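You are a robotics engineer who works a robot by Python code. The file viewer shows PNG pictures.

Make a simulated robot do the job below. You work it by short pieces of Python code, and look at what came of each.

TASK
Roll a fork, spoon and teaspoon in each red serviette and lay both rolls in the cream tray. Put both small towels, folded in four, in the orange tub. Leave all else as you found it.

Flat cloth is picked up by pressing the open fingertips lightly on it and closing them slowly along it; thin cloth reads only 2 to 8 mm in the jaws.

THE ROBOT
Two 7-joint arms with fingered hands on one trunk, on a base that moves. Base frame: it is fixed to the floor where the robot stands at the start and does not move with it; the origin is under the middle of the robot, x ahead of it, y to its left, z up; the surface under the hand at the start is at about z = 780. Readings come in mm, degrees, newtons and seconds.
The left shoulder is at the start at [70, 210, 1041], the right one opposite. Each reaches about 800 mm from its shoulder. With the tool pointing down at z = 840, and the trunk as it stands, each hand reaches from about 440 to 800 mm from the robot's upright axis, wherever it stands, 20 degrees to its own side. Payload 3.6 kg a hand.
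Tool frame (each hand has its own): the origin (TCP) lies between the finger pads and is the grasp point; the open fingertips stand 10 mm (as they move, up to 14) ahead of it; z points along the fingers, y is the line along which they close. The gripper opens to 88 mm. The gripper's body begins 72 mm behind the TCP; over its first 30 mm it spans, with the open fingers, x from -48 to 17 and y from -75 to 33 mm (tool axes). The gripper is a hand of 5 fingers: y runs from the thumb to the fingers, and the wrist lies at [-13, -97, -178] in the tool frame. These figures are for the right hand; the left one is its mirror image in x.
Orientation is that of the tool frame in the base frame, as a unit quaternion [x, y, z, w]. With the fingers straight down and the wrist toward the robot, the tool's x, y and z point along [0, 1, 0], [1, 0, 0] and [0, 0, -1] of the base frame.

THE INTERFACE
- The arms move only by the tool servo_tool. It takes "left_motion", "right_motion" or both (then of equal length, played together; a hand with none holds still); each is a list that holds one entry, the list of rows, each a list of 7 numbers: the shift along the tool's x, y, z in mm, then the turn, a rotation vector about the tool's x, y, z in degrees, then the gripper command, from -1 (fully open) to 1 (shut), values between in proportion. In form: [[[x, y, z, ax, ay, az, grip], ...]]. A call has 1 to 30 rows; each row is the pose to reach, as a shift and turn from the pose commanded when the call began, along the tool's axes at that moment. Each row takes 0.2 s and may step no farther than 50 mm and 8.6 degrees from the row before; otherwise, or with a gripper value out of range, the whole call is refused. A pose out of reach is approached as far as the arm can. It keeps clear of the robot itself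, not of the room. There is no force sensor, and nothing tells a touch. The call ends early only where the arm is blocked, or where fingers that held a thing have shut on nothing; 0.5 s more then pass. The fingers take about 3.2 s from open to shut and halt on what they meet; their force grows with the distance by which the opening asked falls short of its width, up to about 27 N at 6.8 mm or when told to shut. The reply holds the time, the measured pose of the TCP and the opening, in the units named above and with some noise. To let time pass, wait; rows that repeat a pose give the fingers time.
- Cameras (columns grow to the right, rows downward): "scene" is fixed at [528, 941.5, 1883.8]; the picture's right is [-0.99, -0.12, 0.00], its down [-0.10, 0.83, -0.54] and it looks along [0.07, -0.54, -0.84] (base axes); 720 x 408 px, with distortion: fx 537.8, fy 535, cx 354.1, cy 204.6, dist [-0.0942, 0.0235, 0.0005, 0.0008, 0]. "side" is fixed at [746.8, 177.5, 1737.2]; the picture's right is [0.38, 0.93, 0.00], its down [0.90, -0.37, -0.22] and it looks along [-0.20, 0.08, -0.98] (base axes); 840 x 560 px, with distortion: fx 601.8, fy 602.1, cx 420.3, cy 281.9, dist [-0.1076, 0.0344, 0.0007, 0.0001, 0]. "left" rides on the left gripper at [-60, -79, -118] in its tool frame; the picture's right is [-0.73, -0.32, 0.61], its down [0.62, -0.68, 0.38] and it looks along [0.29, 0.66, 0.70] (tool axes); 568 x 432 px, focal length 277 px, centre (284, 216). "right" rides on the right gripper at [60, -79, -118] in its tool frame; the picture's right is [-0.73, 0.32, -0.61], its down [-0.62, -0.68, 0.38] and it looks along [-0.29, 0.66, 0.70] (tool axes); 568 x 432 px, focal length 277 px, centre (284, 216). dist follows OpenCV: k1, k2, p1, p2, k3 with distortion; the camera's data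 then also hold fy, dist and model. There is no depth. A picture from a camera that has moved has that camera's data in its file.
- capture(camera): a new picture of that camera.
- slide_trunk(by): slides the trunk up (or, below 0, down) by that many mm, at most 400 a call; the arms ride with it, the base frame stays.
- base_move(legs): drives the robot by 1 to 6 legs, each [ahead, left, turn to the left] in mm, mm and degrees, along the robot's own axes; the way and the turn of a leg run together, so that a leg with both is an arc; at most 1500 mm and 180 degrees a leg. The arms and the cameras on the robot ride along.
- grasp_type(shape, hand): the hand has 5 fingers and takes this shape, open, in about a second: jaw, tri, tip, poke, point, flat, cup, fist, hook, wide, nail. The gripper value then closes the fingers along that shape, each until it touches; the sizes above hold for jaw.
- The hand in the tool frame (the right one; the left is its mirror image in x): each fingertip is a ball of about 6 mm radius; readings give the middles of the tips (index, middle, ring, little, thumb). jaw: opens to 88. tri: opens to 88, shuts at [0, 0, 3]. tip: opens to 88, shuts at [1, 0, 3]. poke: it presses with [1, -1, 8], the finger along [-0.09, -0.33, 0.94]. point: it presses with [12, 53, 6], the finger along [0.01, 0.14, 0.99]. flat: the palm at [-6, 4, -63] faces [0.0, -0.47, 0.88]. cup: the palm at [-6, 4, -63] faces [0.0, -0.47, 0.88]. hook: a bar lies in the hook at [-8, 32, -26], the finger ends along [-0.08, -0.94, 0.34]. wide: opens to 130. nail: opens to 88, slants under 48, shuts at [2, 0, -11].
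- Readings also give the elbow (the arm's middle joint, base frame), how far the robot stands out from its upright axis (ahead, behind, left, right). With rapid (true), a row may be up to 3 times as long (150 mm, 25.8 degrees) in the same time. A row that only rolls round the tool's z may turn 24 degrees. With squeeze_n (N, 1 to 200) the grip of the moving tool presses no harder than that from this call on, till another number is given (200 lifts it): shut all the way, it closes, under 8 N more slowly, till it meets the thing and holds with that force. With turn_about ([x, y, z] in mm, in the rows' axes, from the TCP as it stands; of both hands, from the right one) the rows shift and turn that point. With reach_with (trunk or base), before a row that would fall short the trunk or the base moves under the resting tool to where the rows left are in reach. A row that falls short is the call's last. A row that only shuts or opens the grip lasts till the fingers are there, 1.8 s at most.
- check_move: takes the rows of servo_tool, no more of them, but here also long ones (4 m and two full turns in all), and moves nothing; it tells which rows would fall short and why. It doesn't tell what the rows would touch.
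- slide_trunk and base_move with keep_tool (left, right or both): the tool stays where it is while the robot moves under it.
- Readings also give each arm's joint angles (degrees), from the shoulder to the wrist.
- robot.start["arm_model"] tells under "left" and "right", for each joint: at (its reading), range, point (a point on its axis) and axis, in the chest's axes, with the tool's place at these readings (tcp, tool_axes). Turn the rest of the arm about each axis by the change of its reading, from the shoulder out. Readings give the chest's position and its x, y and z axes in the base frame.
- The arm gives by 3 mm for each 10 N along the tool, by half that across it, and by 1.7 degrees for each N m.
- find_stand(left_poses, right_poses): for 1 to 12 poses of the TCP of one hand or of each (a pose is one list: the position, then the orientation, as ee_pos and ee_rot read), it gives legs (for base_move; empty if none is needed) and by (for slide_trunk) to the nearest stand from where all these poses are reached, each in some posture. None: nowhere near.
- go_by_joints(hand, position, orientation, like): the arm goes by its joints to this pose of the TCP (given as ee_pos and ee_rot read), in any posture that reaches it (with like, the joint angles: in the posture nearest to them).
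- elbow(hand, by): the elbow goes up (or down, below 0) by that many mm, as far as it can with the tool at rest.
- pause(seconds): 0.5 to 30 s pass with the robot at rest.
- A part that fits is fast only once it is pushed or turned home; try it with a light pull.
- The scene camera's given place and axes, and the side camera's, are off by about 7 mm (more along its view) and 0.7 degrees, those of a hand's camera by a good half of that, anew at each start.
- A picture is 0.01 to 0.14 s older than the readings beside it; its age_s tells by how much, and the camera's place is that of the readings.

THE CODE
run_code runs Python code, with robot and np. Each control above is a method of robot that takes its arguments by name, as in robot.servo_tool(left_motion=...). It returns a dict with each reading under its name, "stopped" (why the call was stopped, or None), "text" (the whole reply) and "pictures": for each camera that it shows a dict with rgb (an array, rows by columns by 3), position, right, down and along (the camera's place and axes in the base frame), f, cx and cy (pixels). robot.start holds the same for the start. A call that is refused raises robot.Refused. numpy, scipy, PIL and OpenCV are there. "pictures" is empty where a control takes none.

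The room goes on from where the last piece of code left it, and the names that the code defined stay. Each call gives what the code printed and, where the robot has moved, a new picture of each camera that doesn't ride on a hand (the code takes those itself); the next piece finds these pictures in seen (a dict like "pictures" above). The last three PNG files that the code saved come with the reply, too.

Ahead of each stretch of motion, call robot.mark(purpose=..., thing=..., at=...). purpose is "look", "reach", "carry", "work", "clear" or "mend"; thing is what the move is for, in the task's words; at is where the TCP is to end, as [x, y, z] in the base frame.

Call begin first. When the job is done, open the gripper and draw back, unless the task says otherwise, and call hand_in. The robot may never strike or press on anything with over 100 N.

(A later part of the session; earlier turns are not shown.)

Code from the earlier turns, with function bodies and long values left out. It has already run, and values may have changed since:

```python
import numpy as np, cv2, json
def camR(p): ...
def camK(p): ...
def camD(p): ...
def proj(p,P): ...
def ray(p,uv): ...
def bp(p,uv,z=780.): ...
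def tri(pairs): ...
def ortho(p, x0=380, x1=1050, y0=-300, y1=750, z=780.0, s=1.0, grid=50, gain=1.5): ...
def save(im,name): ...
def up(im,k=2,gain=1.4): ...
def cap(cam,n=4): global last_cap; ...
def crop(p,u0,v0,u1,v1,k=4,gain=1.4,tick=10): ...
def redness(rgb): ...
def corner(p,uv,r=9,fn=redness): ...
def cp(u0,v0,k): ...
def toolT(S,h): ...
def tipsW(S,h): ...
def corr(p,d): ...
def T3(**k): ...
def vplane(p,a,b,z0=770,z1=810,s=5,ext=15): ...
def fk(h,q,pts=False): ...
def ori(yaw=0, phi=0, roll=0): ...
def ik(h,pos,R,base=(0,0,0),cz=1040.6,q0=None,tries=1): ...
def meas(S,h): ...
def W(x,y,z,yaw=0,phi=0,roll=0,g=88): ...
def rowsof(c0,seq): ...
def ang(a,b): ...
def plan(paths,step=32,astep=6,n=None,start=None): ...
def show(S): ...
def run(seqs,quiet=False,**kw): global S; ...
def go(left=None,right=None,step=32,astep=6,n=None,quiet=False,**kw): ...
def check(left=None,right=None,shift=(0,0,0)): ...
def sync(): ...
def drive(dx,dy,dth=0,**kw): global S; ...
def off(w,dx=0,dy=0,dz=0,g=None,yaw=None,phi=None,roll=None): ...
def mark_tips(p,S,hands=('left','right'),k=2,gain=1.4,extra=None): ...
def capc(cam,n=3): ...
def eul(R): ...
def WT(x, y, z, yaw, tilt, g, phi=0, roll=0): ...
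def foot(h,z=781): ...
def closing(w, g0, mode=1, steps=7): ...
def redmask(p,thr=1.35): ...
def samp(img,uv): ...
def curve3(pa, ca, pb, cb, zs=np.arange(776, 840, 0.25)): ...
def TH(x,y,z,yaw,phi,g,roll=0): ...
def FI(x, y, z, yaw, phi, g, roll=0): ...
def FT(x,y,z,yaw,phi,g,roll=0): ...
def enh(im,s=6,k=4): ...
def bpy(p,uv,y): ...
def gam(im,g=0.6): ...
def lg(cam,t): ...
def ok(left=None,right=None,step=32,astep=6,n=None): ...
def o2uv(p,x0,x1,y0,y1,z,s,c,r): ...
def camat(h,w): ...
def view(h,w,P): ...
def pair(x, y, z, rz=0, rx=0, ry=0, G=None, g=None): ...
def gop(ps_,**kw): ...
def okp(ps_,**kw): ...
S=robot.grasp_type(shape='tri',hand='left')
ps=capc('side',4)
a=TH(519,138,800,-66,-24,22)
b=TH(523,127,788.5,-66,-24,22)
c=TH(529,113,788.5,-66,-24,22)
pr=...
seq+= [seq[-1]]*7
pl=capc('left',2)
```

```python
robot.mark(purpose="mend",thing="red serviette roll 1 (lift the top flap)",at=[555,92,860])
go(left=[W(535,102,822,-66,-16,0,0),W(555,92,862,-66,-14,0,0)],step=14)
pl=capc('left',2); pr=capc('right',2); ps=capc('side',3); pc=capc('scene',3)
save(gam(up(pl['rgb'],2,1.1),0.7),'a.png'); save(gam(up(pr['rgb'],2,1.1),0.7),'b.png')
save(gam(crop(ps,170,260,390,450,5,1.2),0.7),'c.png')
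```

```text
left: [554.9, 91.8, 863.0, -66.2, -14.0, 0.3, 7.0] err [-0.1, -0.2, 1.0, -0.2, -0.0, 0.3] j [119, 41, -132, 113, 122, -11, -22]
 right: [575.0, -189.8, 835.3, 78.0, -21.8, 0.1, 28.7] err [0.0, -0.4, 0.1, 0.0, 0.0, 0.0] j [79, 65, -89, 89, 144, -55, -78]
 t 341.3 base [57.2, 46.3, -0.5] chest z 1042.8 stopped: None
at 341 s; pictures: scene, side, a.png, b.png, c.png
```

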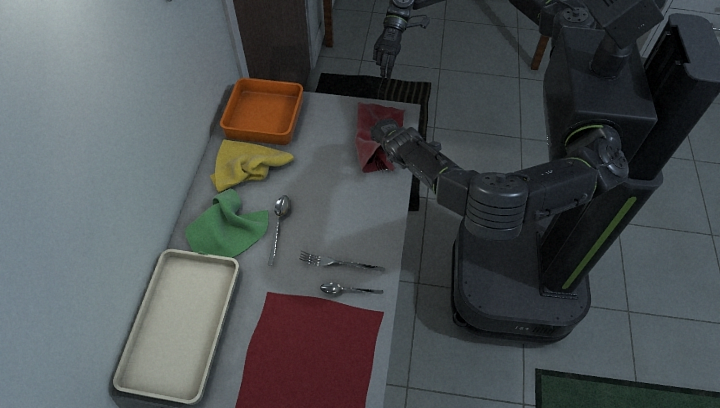

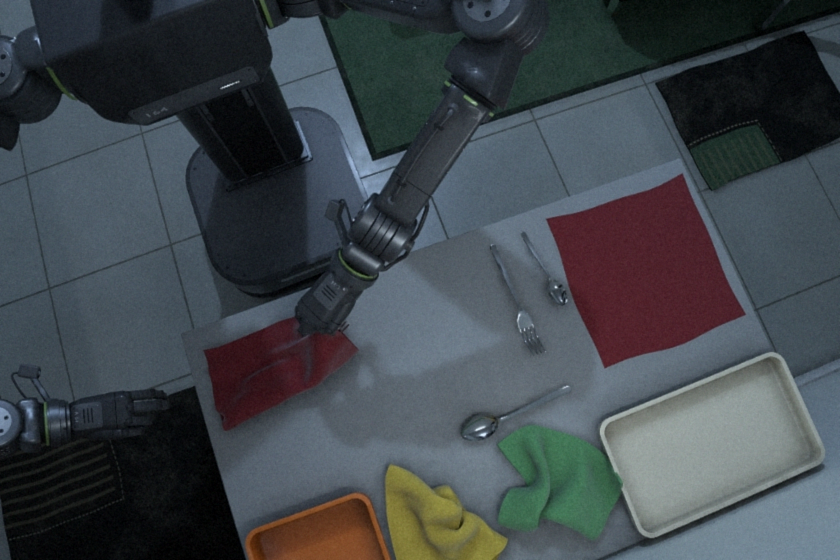

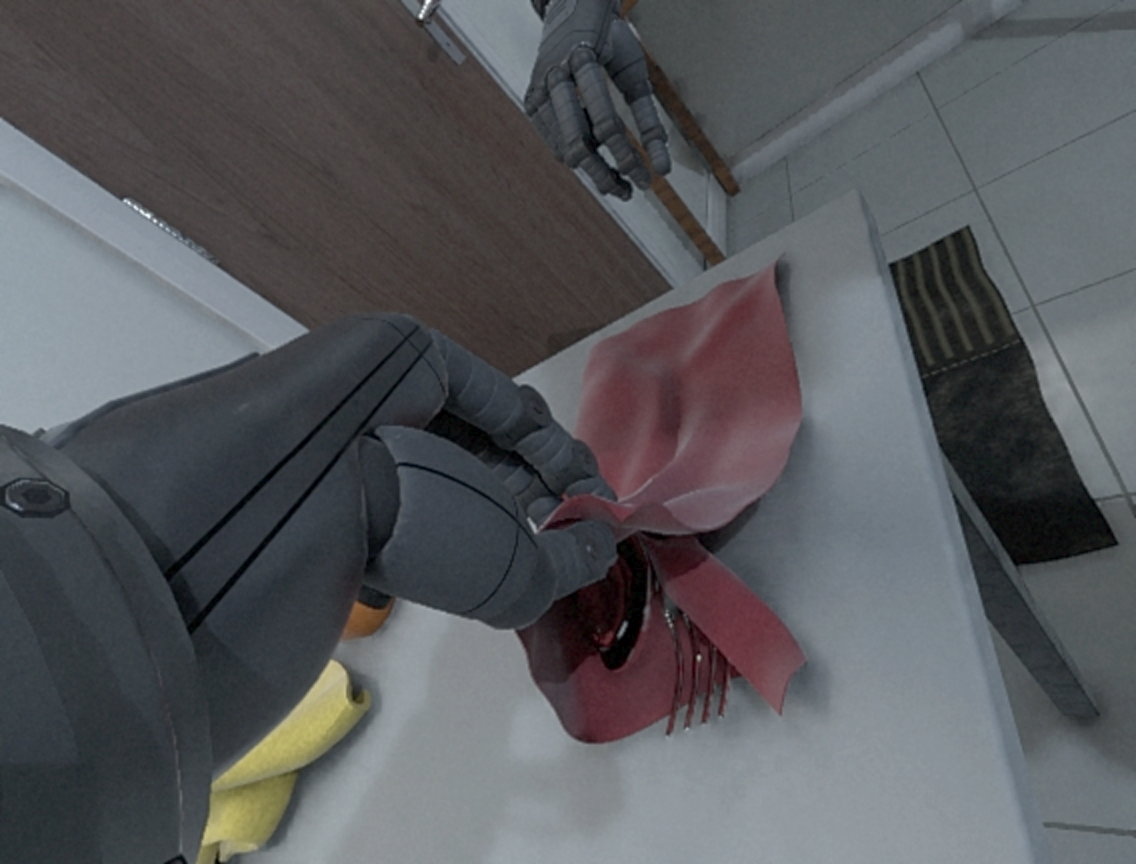

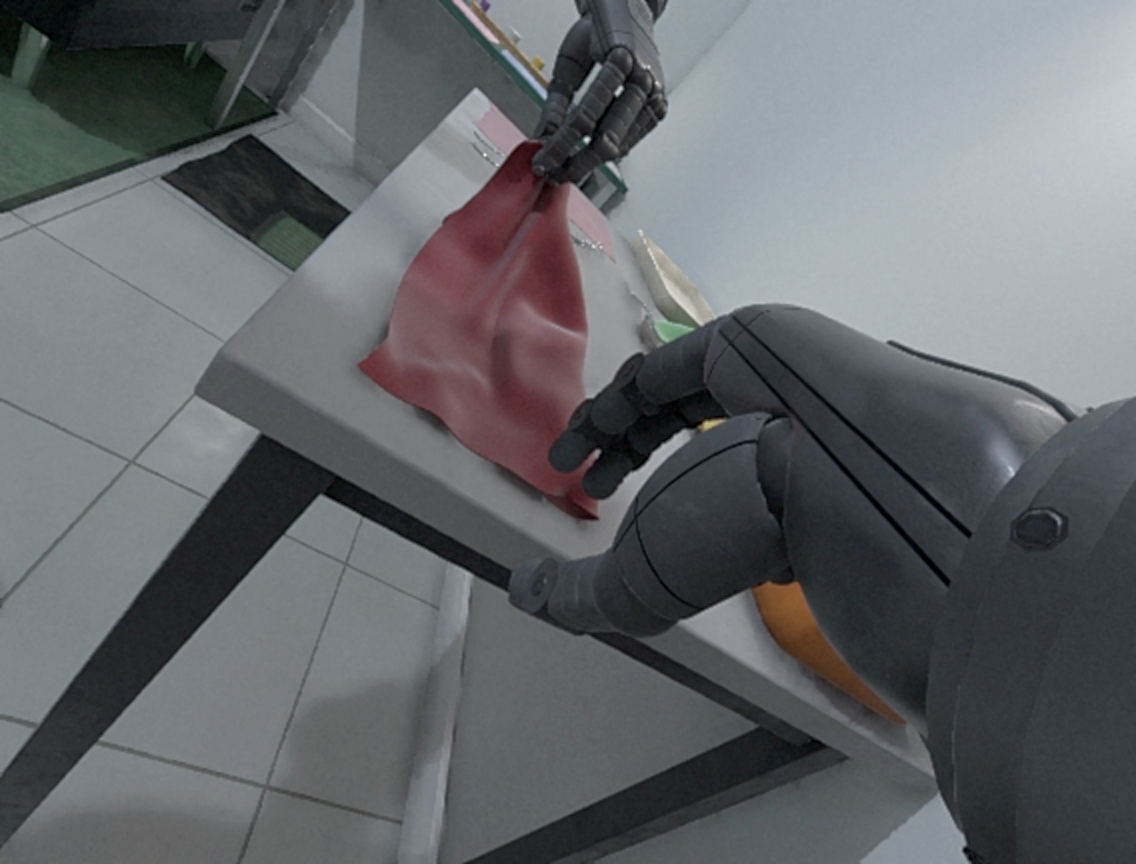

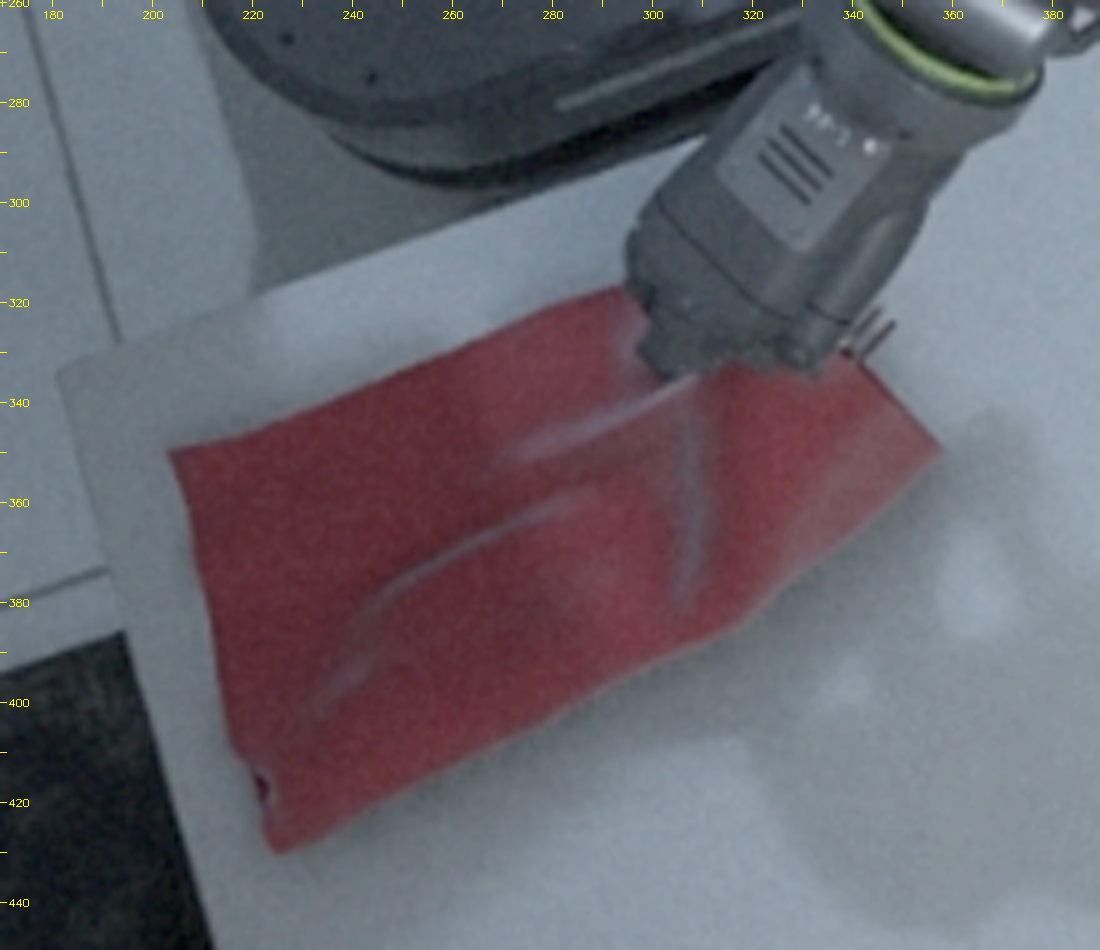

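```python
robot.mark(purpose="mend",thing="red serviette roll 1 (open the top flap)",at=[670,75,895])
p=[W(605,82,897,-66,-12,0,0),W(670,75,895,-66,-12,0,0)]
if ok(left=p):
    go(left=p,step=16)
    pl=capc('left',3); pr=capc('right',2); ps=capc('side',3); pc=capc('scene',3)
    save(gam(up(pl['rgb'],2,1.1),0.7),'a.png'); save(gam(up(pr['rgb'],2,1.1),0.7),'b.png')
    save(gam(crop(ps,170,260,390,450,5,1.2),0.7),'c.png')
```

```text
left: [670.0, 76.0, 895.8, -65.7, -12.3, 0.2, 7.0] err [0.0, 1.0, 0.8, 0.3, -0.3, 0.2] j [105, 31, -112, 80, 133, -34, -38]
 right: [575.1, -189.9, 835.0, 78.0, -21.8, 0.1, 28.7] err [0.1, -0.5, -0.2, 0.0, 0.0, 0.0] j [80, 66, -89, 90, 144, -55, -78]
 t 344.4 base [57.2, 46.3, -0.5] chest z 1041.0 stopped: None
at 346 s; pictures: scene, side, a.png, b.png, c.png
```

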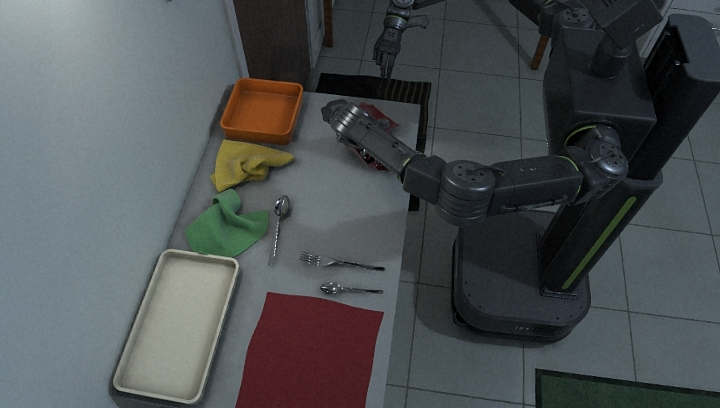

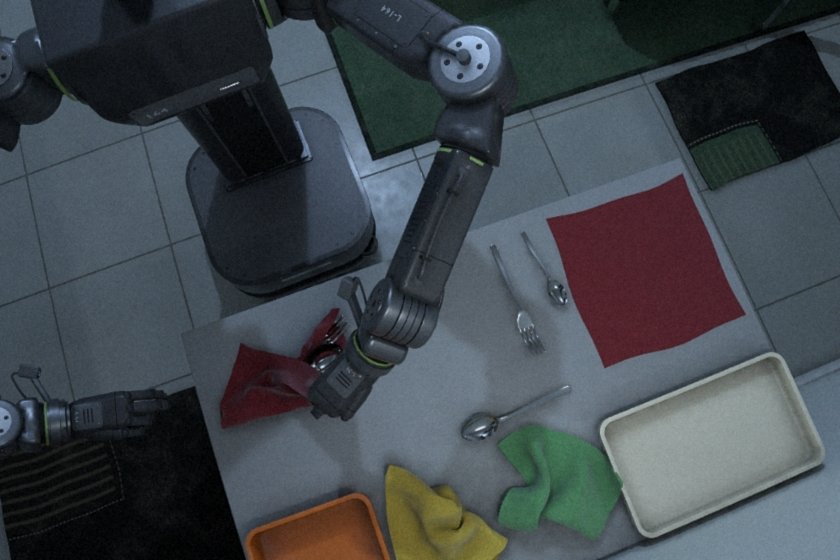

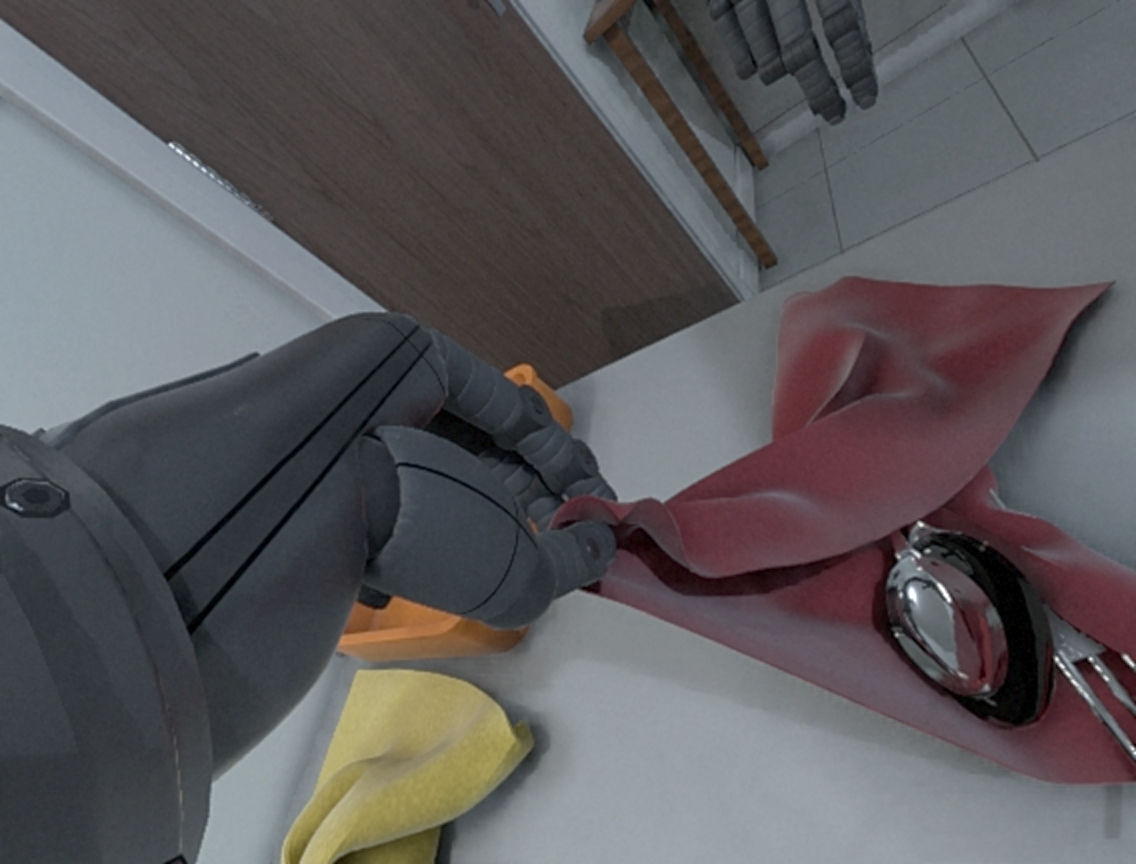

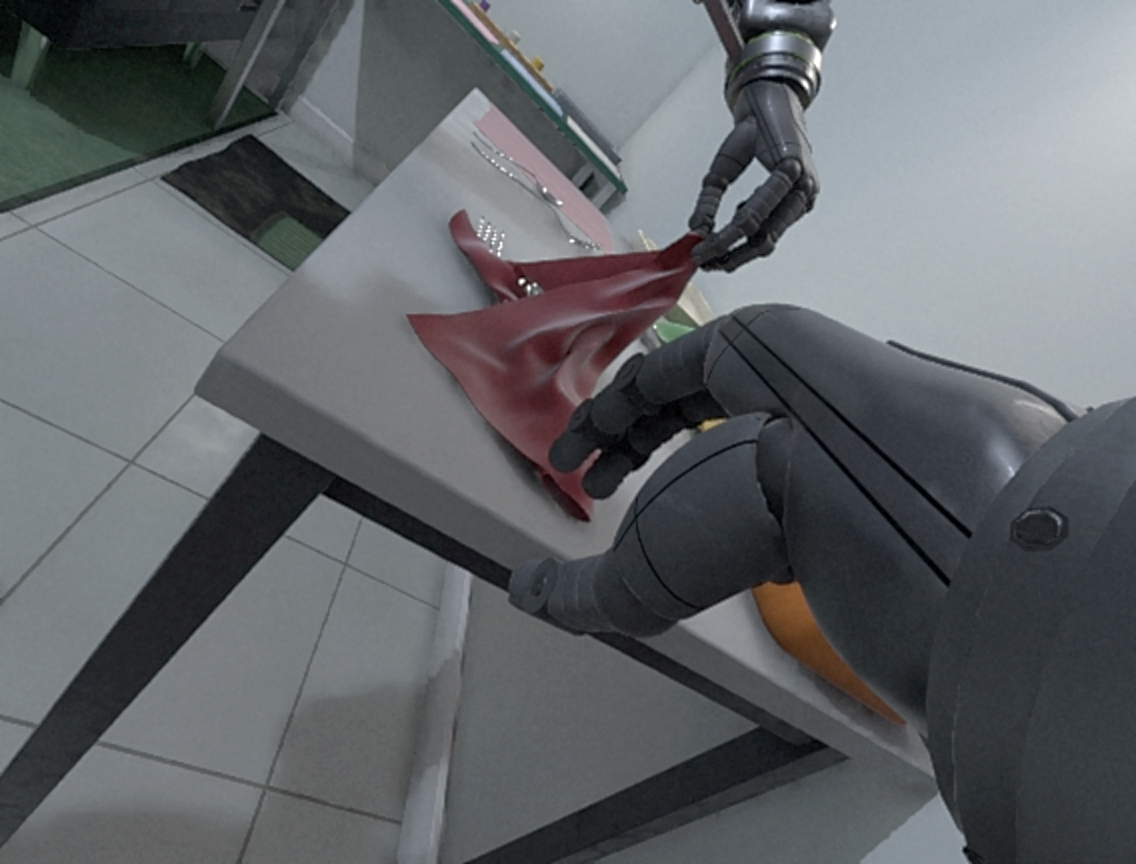

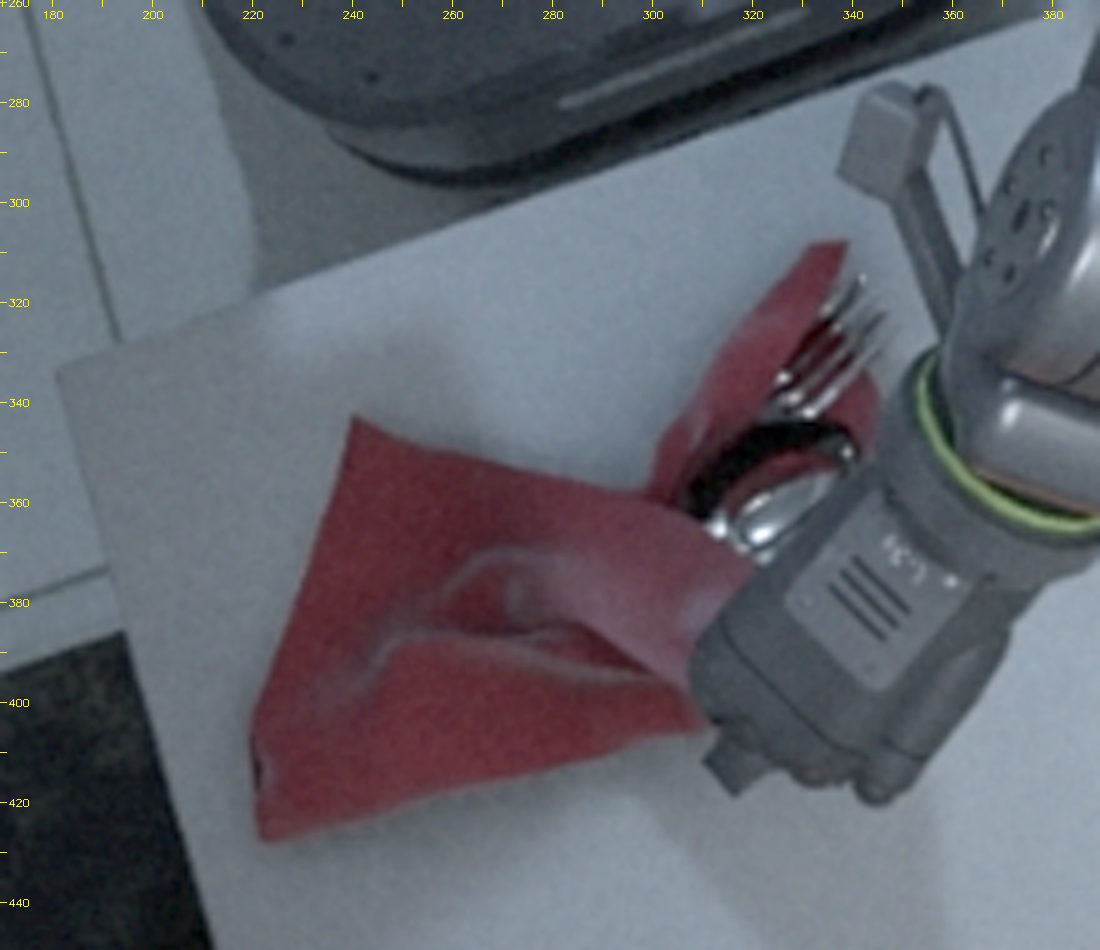

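```python
print('corner',tri([(ps,(240,342.6)),(pr,(203.5,157.2)),(pl,(557,140.7))]))
print('far edge'); curve3(ps,[(248,347),(256,349.5),(265,351.5),(275,354),(290,357)],pr,[(203.5,157.2),(215,157.5),(230,156),(250,151),(270,145),(300,138)],zs=np.arange(778,860,0.25))
print('side edge'); curve3(ps,[(238,352),(235,362),(231,374),(226,388),(221,402)],pr,[(203.5,157.2),(209,168),(218,178),(229,190),(236,202),(250,216),(268,232)],zs=np.arange(778,830,0.25))
print('side edge l'); curve3(ps,[(238,352),(235,362),(231,374),(226,388),(221,402)],pl,[(557,140.7),(535,143.5),(510,144),(480,142),(450,140),(425,138)],zs=np.arange(778,830,0.25))
save(gam(crop(pr,180,90,330,270,6,1.2),0.7),'a.png')
```

```text
corner (array([529.43679978, -45.2436201 , 784.87105754]), [np.float64(2.2625558180631855), np.float64(0.7269972499584276), np.float64(1.55881554151579)])
far edge
(248, 347) [545.  -33.9 793. ] 0.1 791.25 794.75
(256, 349.5) [554.2 -22.6 796.2] 0.0 793.75 798.5
(265, 351.5) [563.2  -9.6 799.8] 0.0 797.25 802.0
(275, 354) [573.8   4.8 804.8] 0.0 801.75 807.5
(290, 357) [588.1  26.1 811.2] 0.0 808.0 814.25
side edge
(238, 352) [544.2 -54.1 782. ] 0.1 781.0 782.75
(235, 362) [557.7 -63.6 783. ] 0.1 782.0 783.75
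(231, 374) [573.1 -76.1 781.8] 0.1 781.0 782.75
(226, 388) [591.6 -89.8 785. ] 0.1 784.25 785.75
(221, 402) [ 610.  -103.1  789. ] 3.0 786.75 791.25
side edge l
(238, 352) [545.1 -53.  786.5] 0.0 784.75 788.25
(235, 362) [558.8 -62.2 788.2] 0.0 786.25 790.25
(231, 374) [575.  -73.4 791.8] 0.0 789.5 794.0
(226, 388) [593.2 -87.  794.8] 0.1 792.0 797.25
(221, 402) [ 610.2 -102.5  791. ] 3.3 786.75 795.25
at 346 s; pictures: a.png
```

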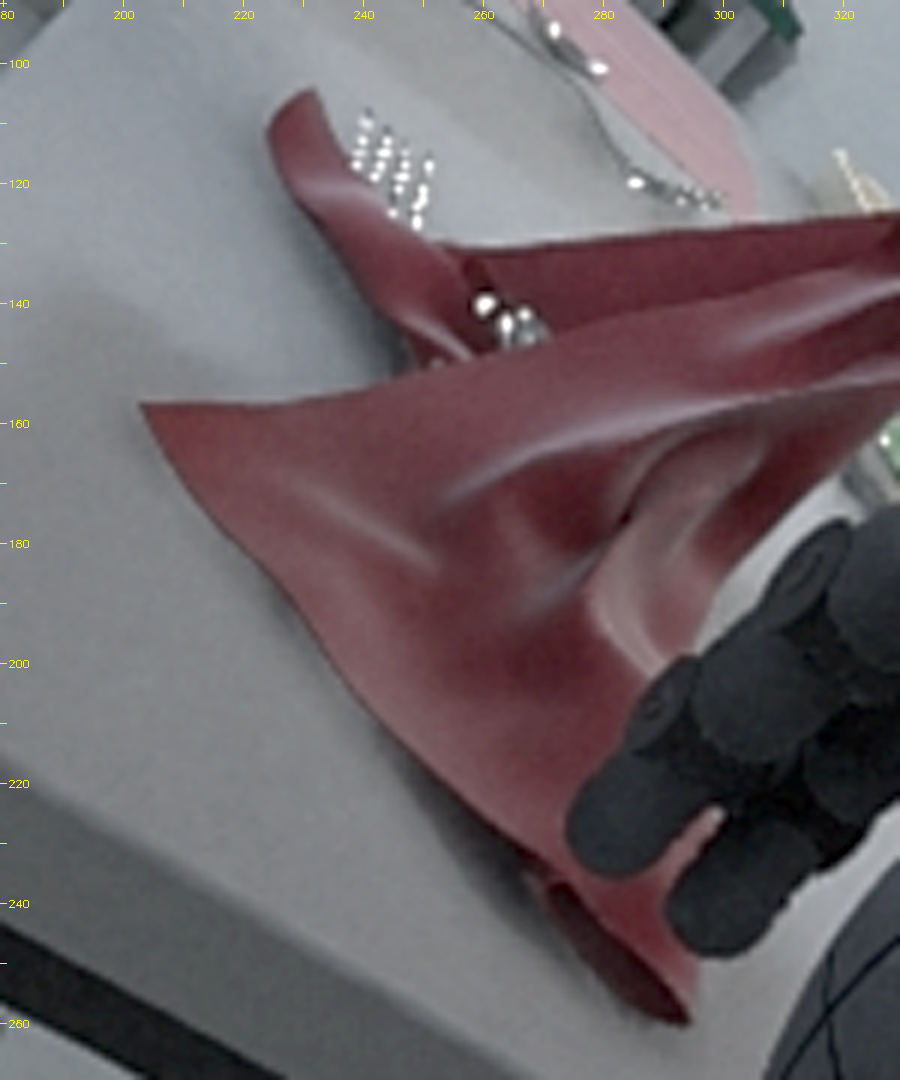

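```python
for yaw,phi in ((-12,-24),(0,-22),(5,-18)):
    m=W(545,-110,850,40,-20,0,24)
    a=TH(530,-24,812,yaw,phi,18); b=TH(537,-21,788,yaw,phi,18); c=TH(561,-27,788,yaw,phi,18)
    if ok(right=[m,a,b,c]):
        print(yaw,phi)
        robot.mark(purpose="mend",thing="red serviette roll 1 (take the top flap's other corner)",at=c[:3].tolist())
        go(right=[m,a,b,c],step=[35,30,12,7],astep=7,squeeze_n=6)
        pl=capc('left',2); pr=capc('right',2)
        save(gam(mark_tips(pr,S,k=2,gain=1.1),0.7),'a.png'); save(gam(mark_tips(pl,S,k=2,gain=1.1),0.7),'b.png')
        break
```

```text
-12 -24
 left: [670.1, 76.9, 896.0, -65.8, -12.3, 0.1, 7.0] err [0.1, 1.9, 1.0, 0.2, -0.3, 0.1] j [105, 31, -113, 80, 134, -34, -38]
 right: [573.8, -29.1, 797.6, -12.1, -23.9, -0.2, 18.5] err [0.1, 0.6, 1.1, -0.1, 0.1, -0.2] j [116, 6, -142, 121, 37, -79, 146]
 t 354.6 base [57.2, 46.3, -0.5] chest z 1041.0 stopped: None
at 355 s; pictures: scene, side, a.png, b.png
```

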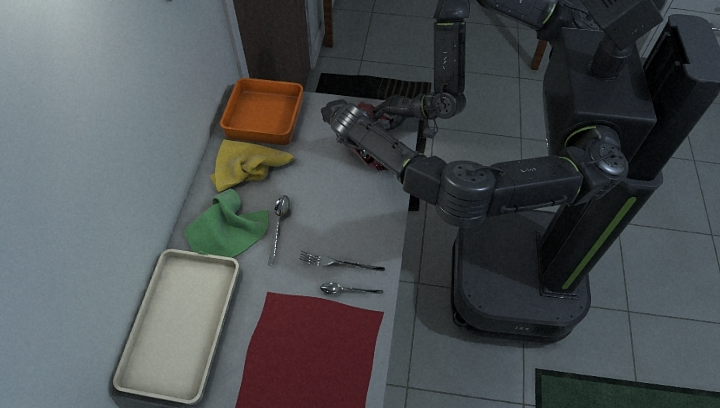

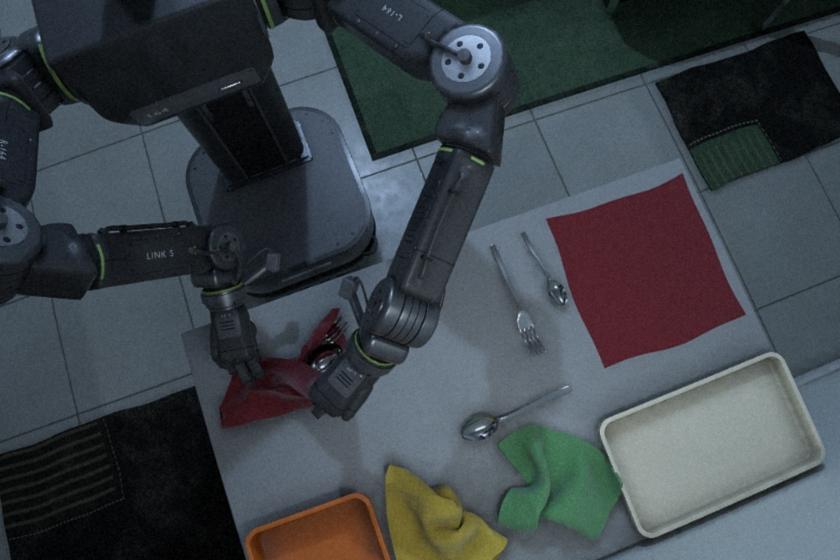

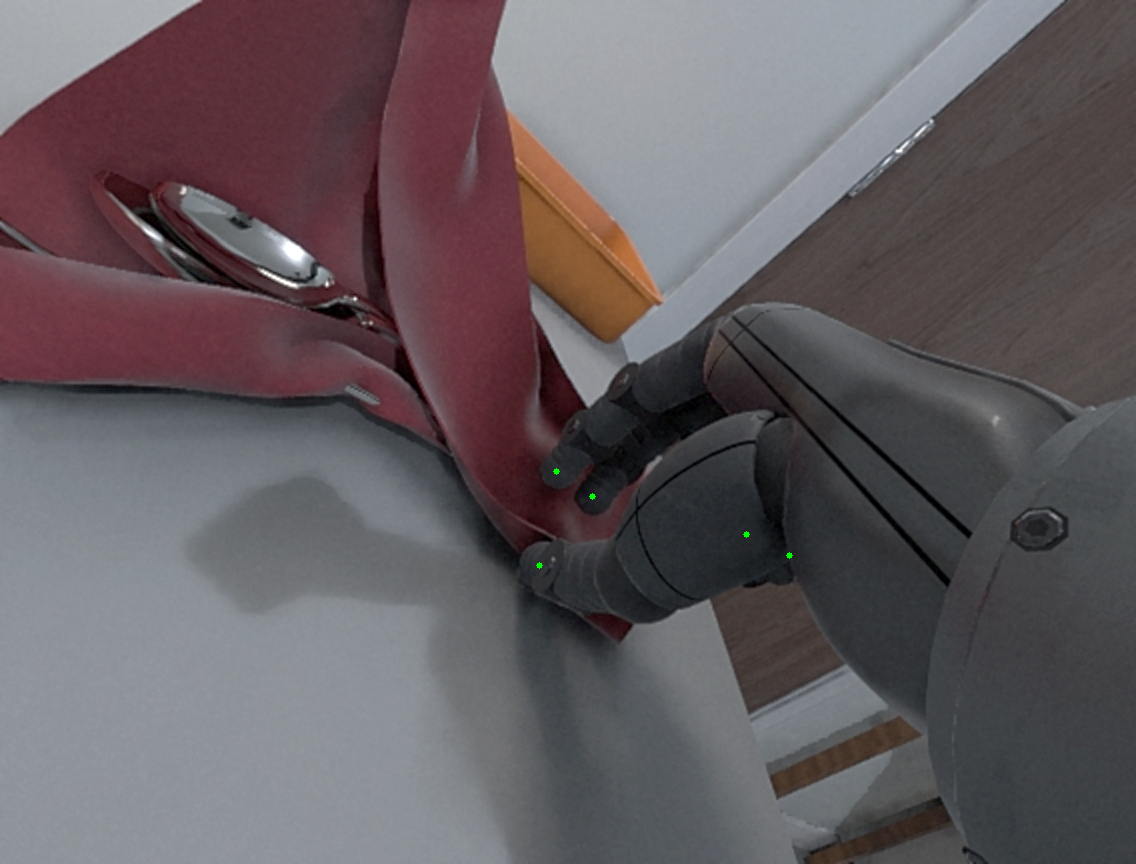

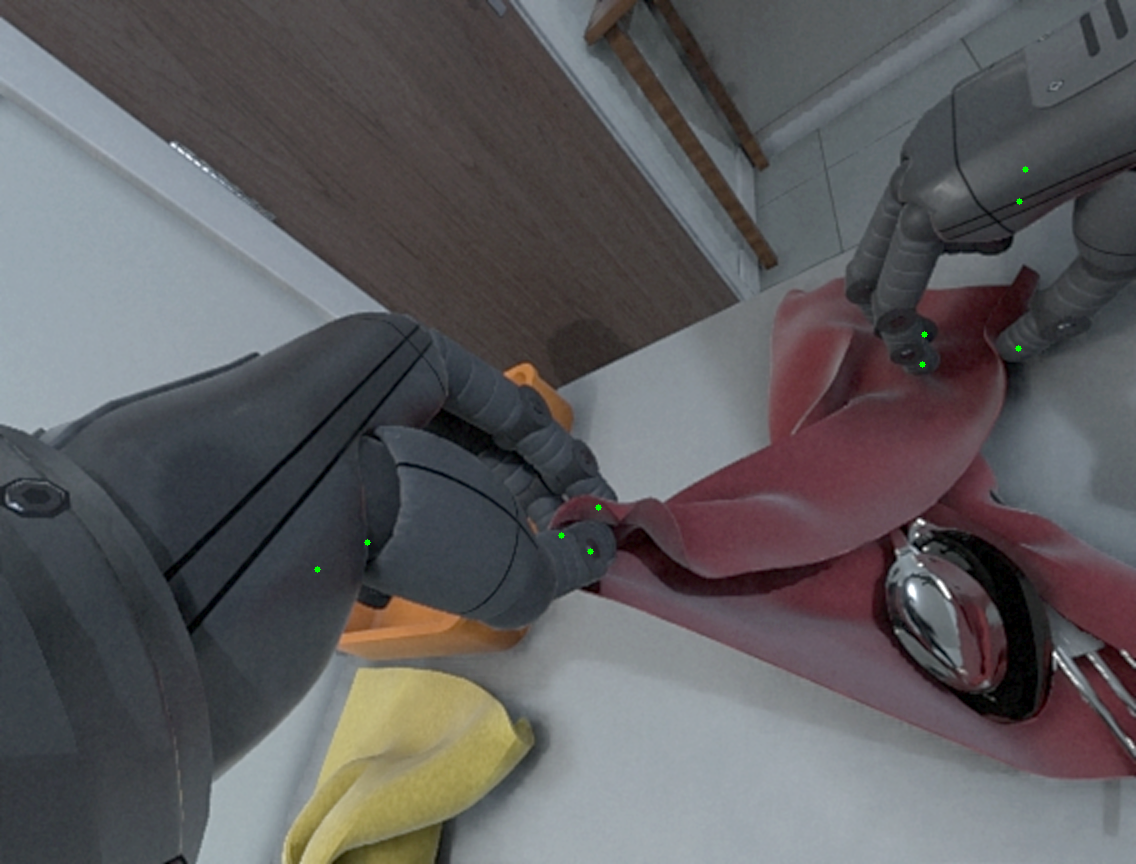

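```python
seq=[TH(561+2*k/5,-27-k*0.5,788+1.0*k/5,-12,-24+4*k/5,g) for k,g in enumerate((18,14,10,6,3,0))][1:]
seq+= [seq[-1]]*7
run({'right':np.array(seq)},squeeze_n=6)
pr=capc('right',2); pl=capc('left',2)
save(np.hstack([gam(crop(pr,210,190,350,330,5,1.1),0.7),gam(crop(pl,420,100,560,240,5,1.1),0.7)]),'a.png'); print(S['right_fingertips'])
```

```text
left: [670.1, 76.9, 895.9, -65.8, -12.3, 0.1, 7.0] err [0.1, 1.9, 0.9, 0.2, -0.3, 0.1] j [105, 31, -113, 80, 134, -34, -38]
 right: [568.0, -29.6, 794.3, -12.2, -20.0, 0.2, 0.0] err [0.0, 1.0, 0.8, -0.2, 0.0, 0.2] j [116, 9, -140, 121, 39, -77, 143]
 t 361.5 base [57.2, 46.3, -0.5] chest z 1041.4 stopped: None
[[9.4, 0.8, 3.0], [-5.4, 4.6, 4.4], [-22.0, -5.0, -53.3], [-30.8, -5.2, -58.3], [0.2, -4.0, 4.0]]
at 361 s; pictures: scene, side, a.png
```

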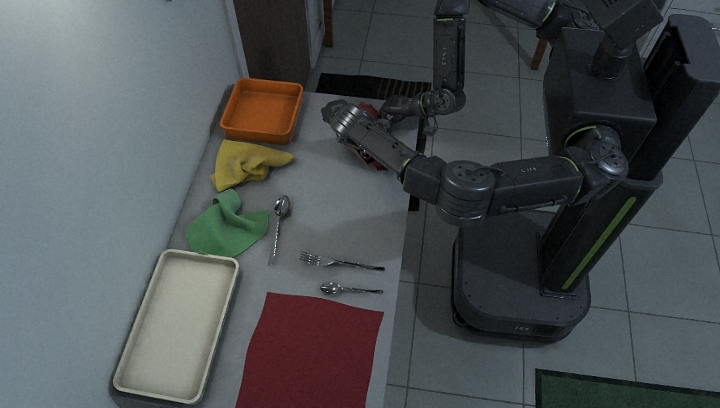

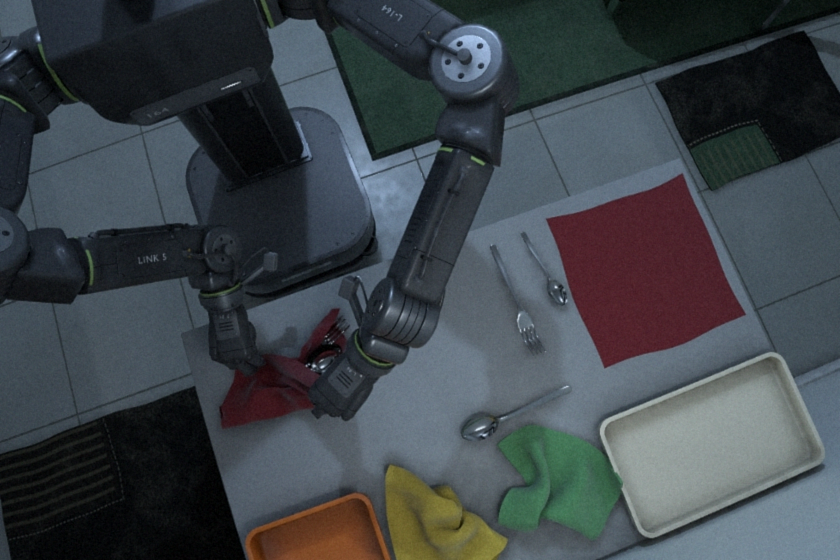

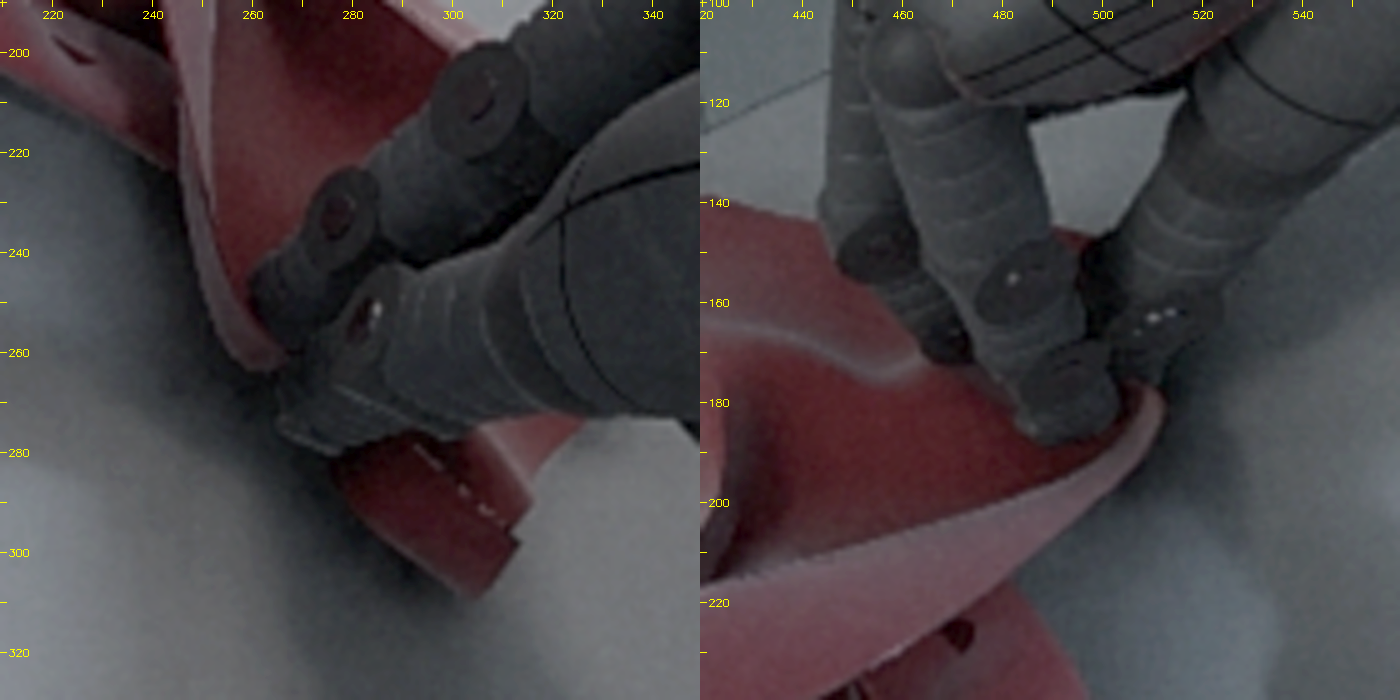

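```python
go(right=[W(574,-42,826,-5,-20,0,0)],step=12)
pr=capc('right',2); pl=capc('left',2); ps=capc('side',3)
save(gam(mark_tips(pr,S,k=2,gain=1.1),0.7),'a.png'); save(gam(mark_tips(pl,S,k=2,gain=1.1),0.7),'b.png')
```

```text
left: [670.2, 76.8, 896.0, -65.8, -12.3, 0.1, 7.0] err [0.2, 1.8, 1.0, 0.2, -0.3, 0.1] j [105, 31, -113, 80, 134, -34, -38]
 right: [573.7, -41.6, 826.3, -4.9, -19.8, -0.0, 0.0] err [-0.3, 0.4, 0.3, 0.1, 0.2, -0.0] j [120, 18, -139, 126, 34, -71, 134]
 t 362.6 base [57.2, 46.3, -0.5] chest z 1041.0 stopped: None
at 363 s; pictures: scene, side, a.png, b.png
```

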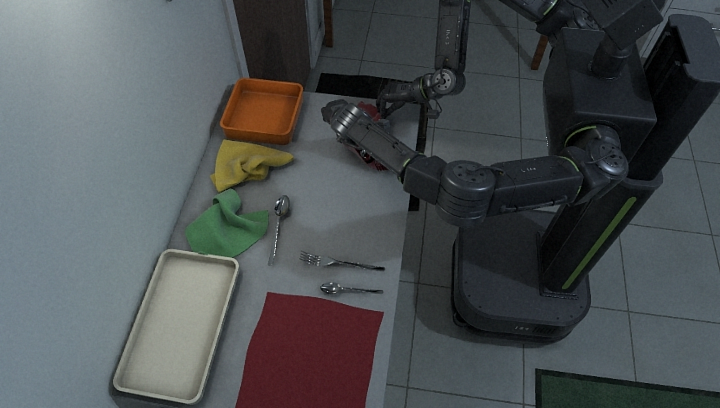

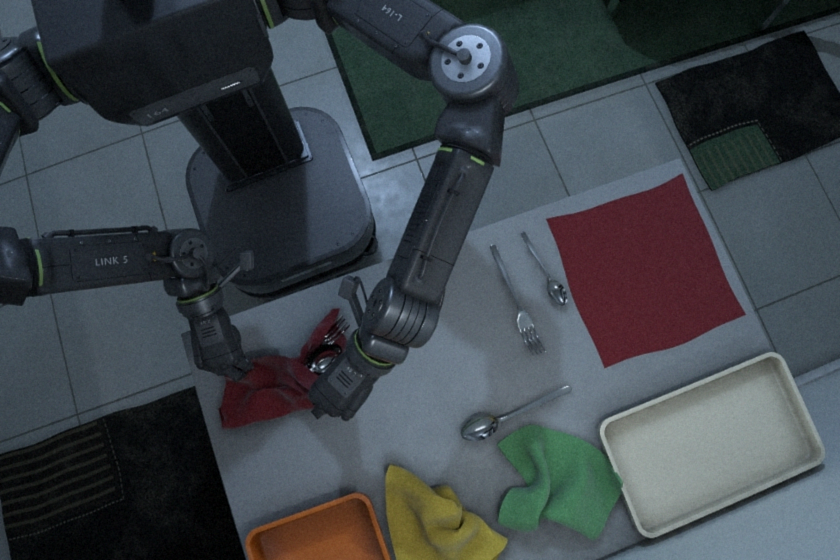

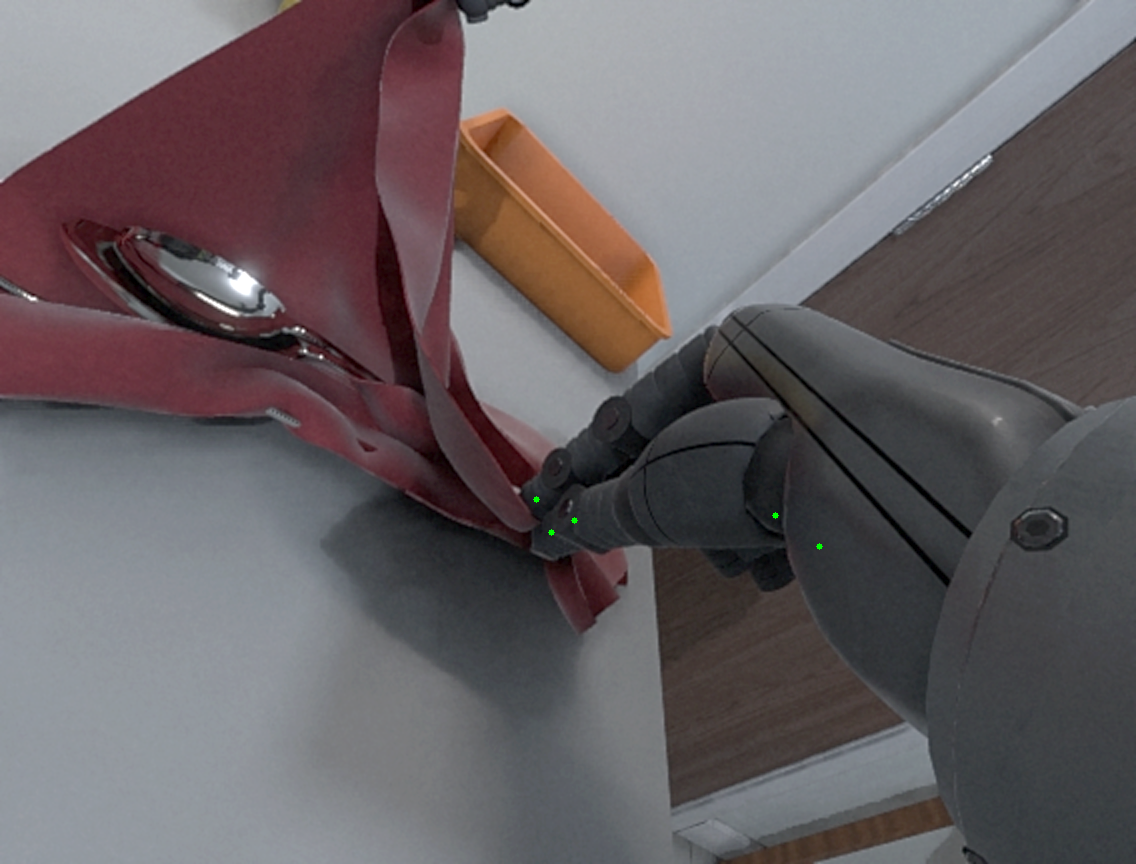

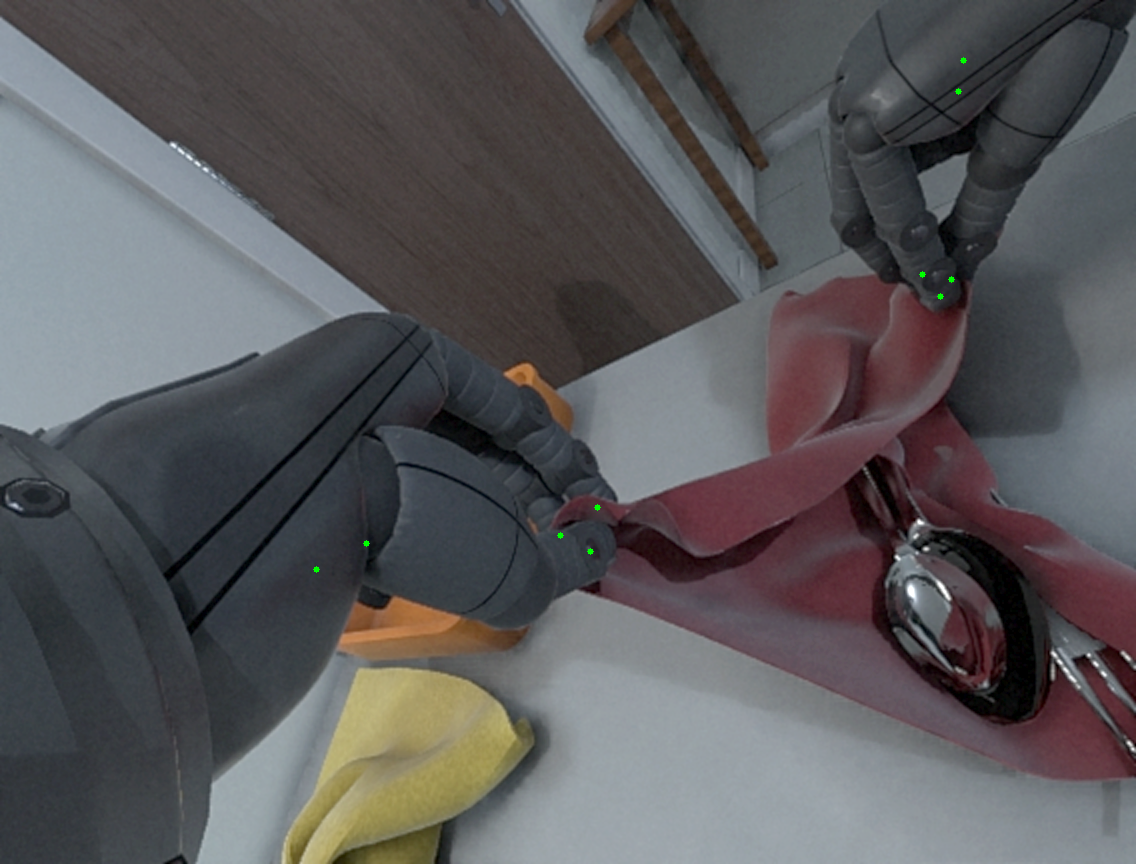

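```python
robot.mark(purpose="mend",thing="red serviette roll 1 (open the top flap)",at=[750,-50,850])
lp=[W(675,95,895,-66,-12,0,0),W(690,118,878,-62,-12,0,0),W(712,132,835,-58,-12,0,0)]
rp=[W(620,-72,872,10,-15,0,0),W(695,-68,888,20,-8,0,0),W(750,-52,852,22,-2,0,0)]
if ok(left=lp,right=rp):
    go(left=lp,right=rp,step=16)
    pr=capc('right',2); pl=capc('left',2); ps=capc('side',3)
    save(gam(up(pr['rgb'],2,1.1),0.7),'a.png'); save(gam(up(pl['rgb'],2,1.1),0.7),'b.png')
    save(ortho(ps,470,820,-160,200,788,2.6,50,1.6),'c.png')
```

```text
left: [712.3, 132.6, 835.9, -58.1, -12.1, 0.1, 6.8] err [0.3, 0.6, 0.9, -0.1, -0.1, 0.1] j [96, 33, -111, 71, 133, -32, -42]
 right: [750.3, -51.6, 852.4, 22.0, -2.0, -0.1, 0.0] err [0.3, 0.4, 0.4, 0.0, 0.0, -0.1] j [104, 22, -119, 67, 94, -38, 27]
 t 367.2 base [57.2, 46.3, -0.5] chest z 1040.3 stopped: None
at 367 s; pictures: scene, side, a.png, b.png, c.png
```

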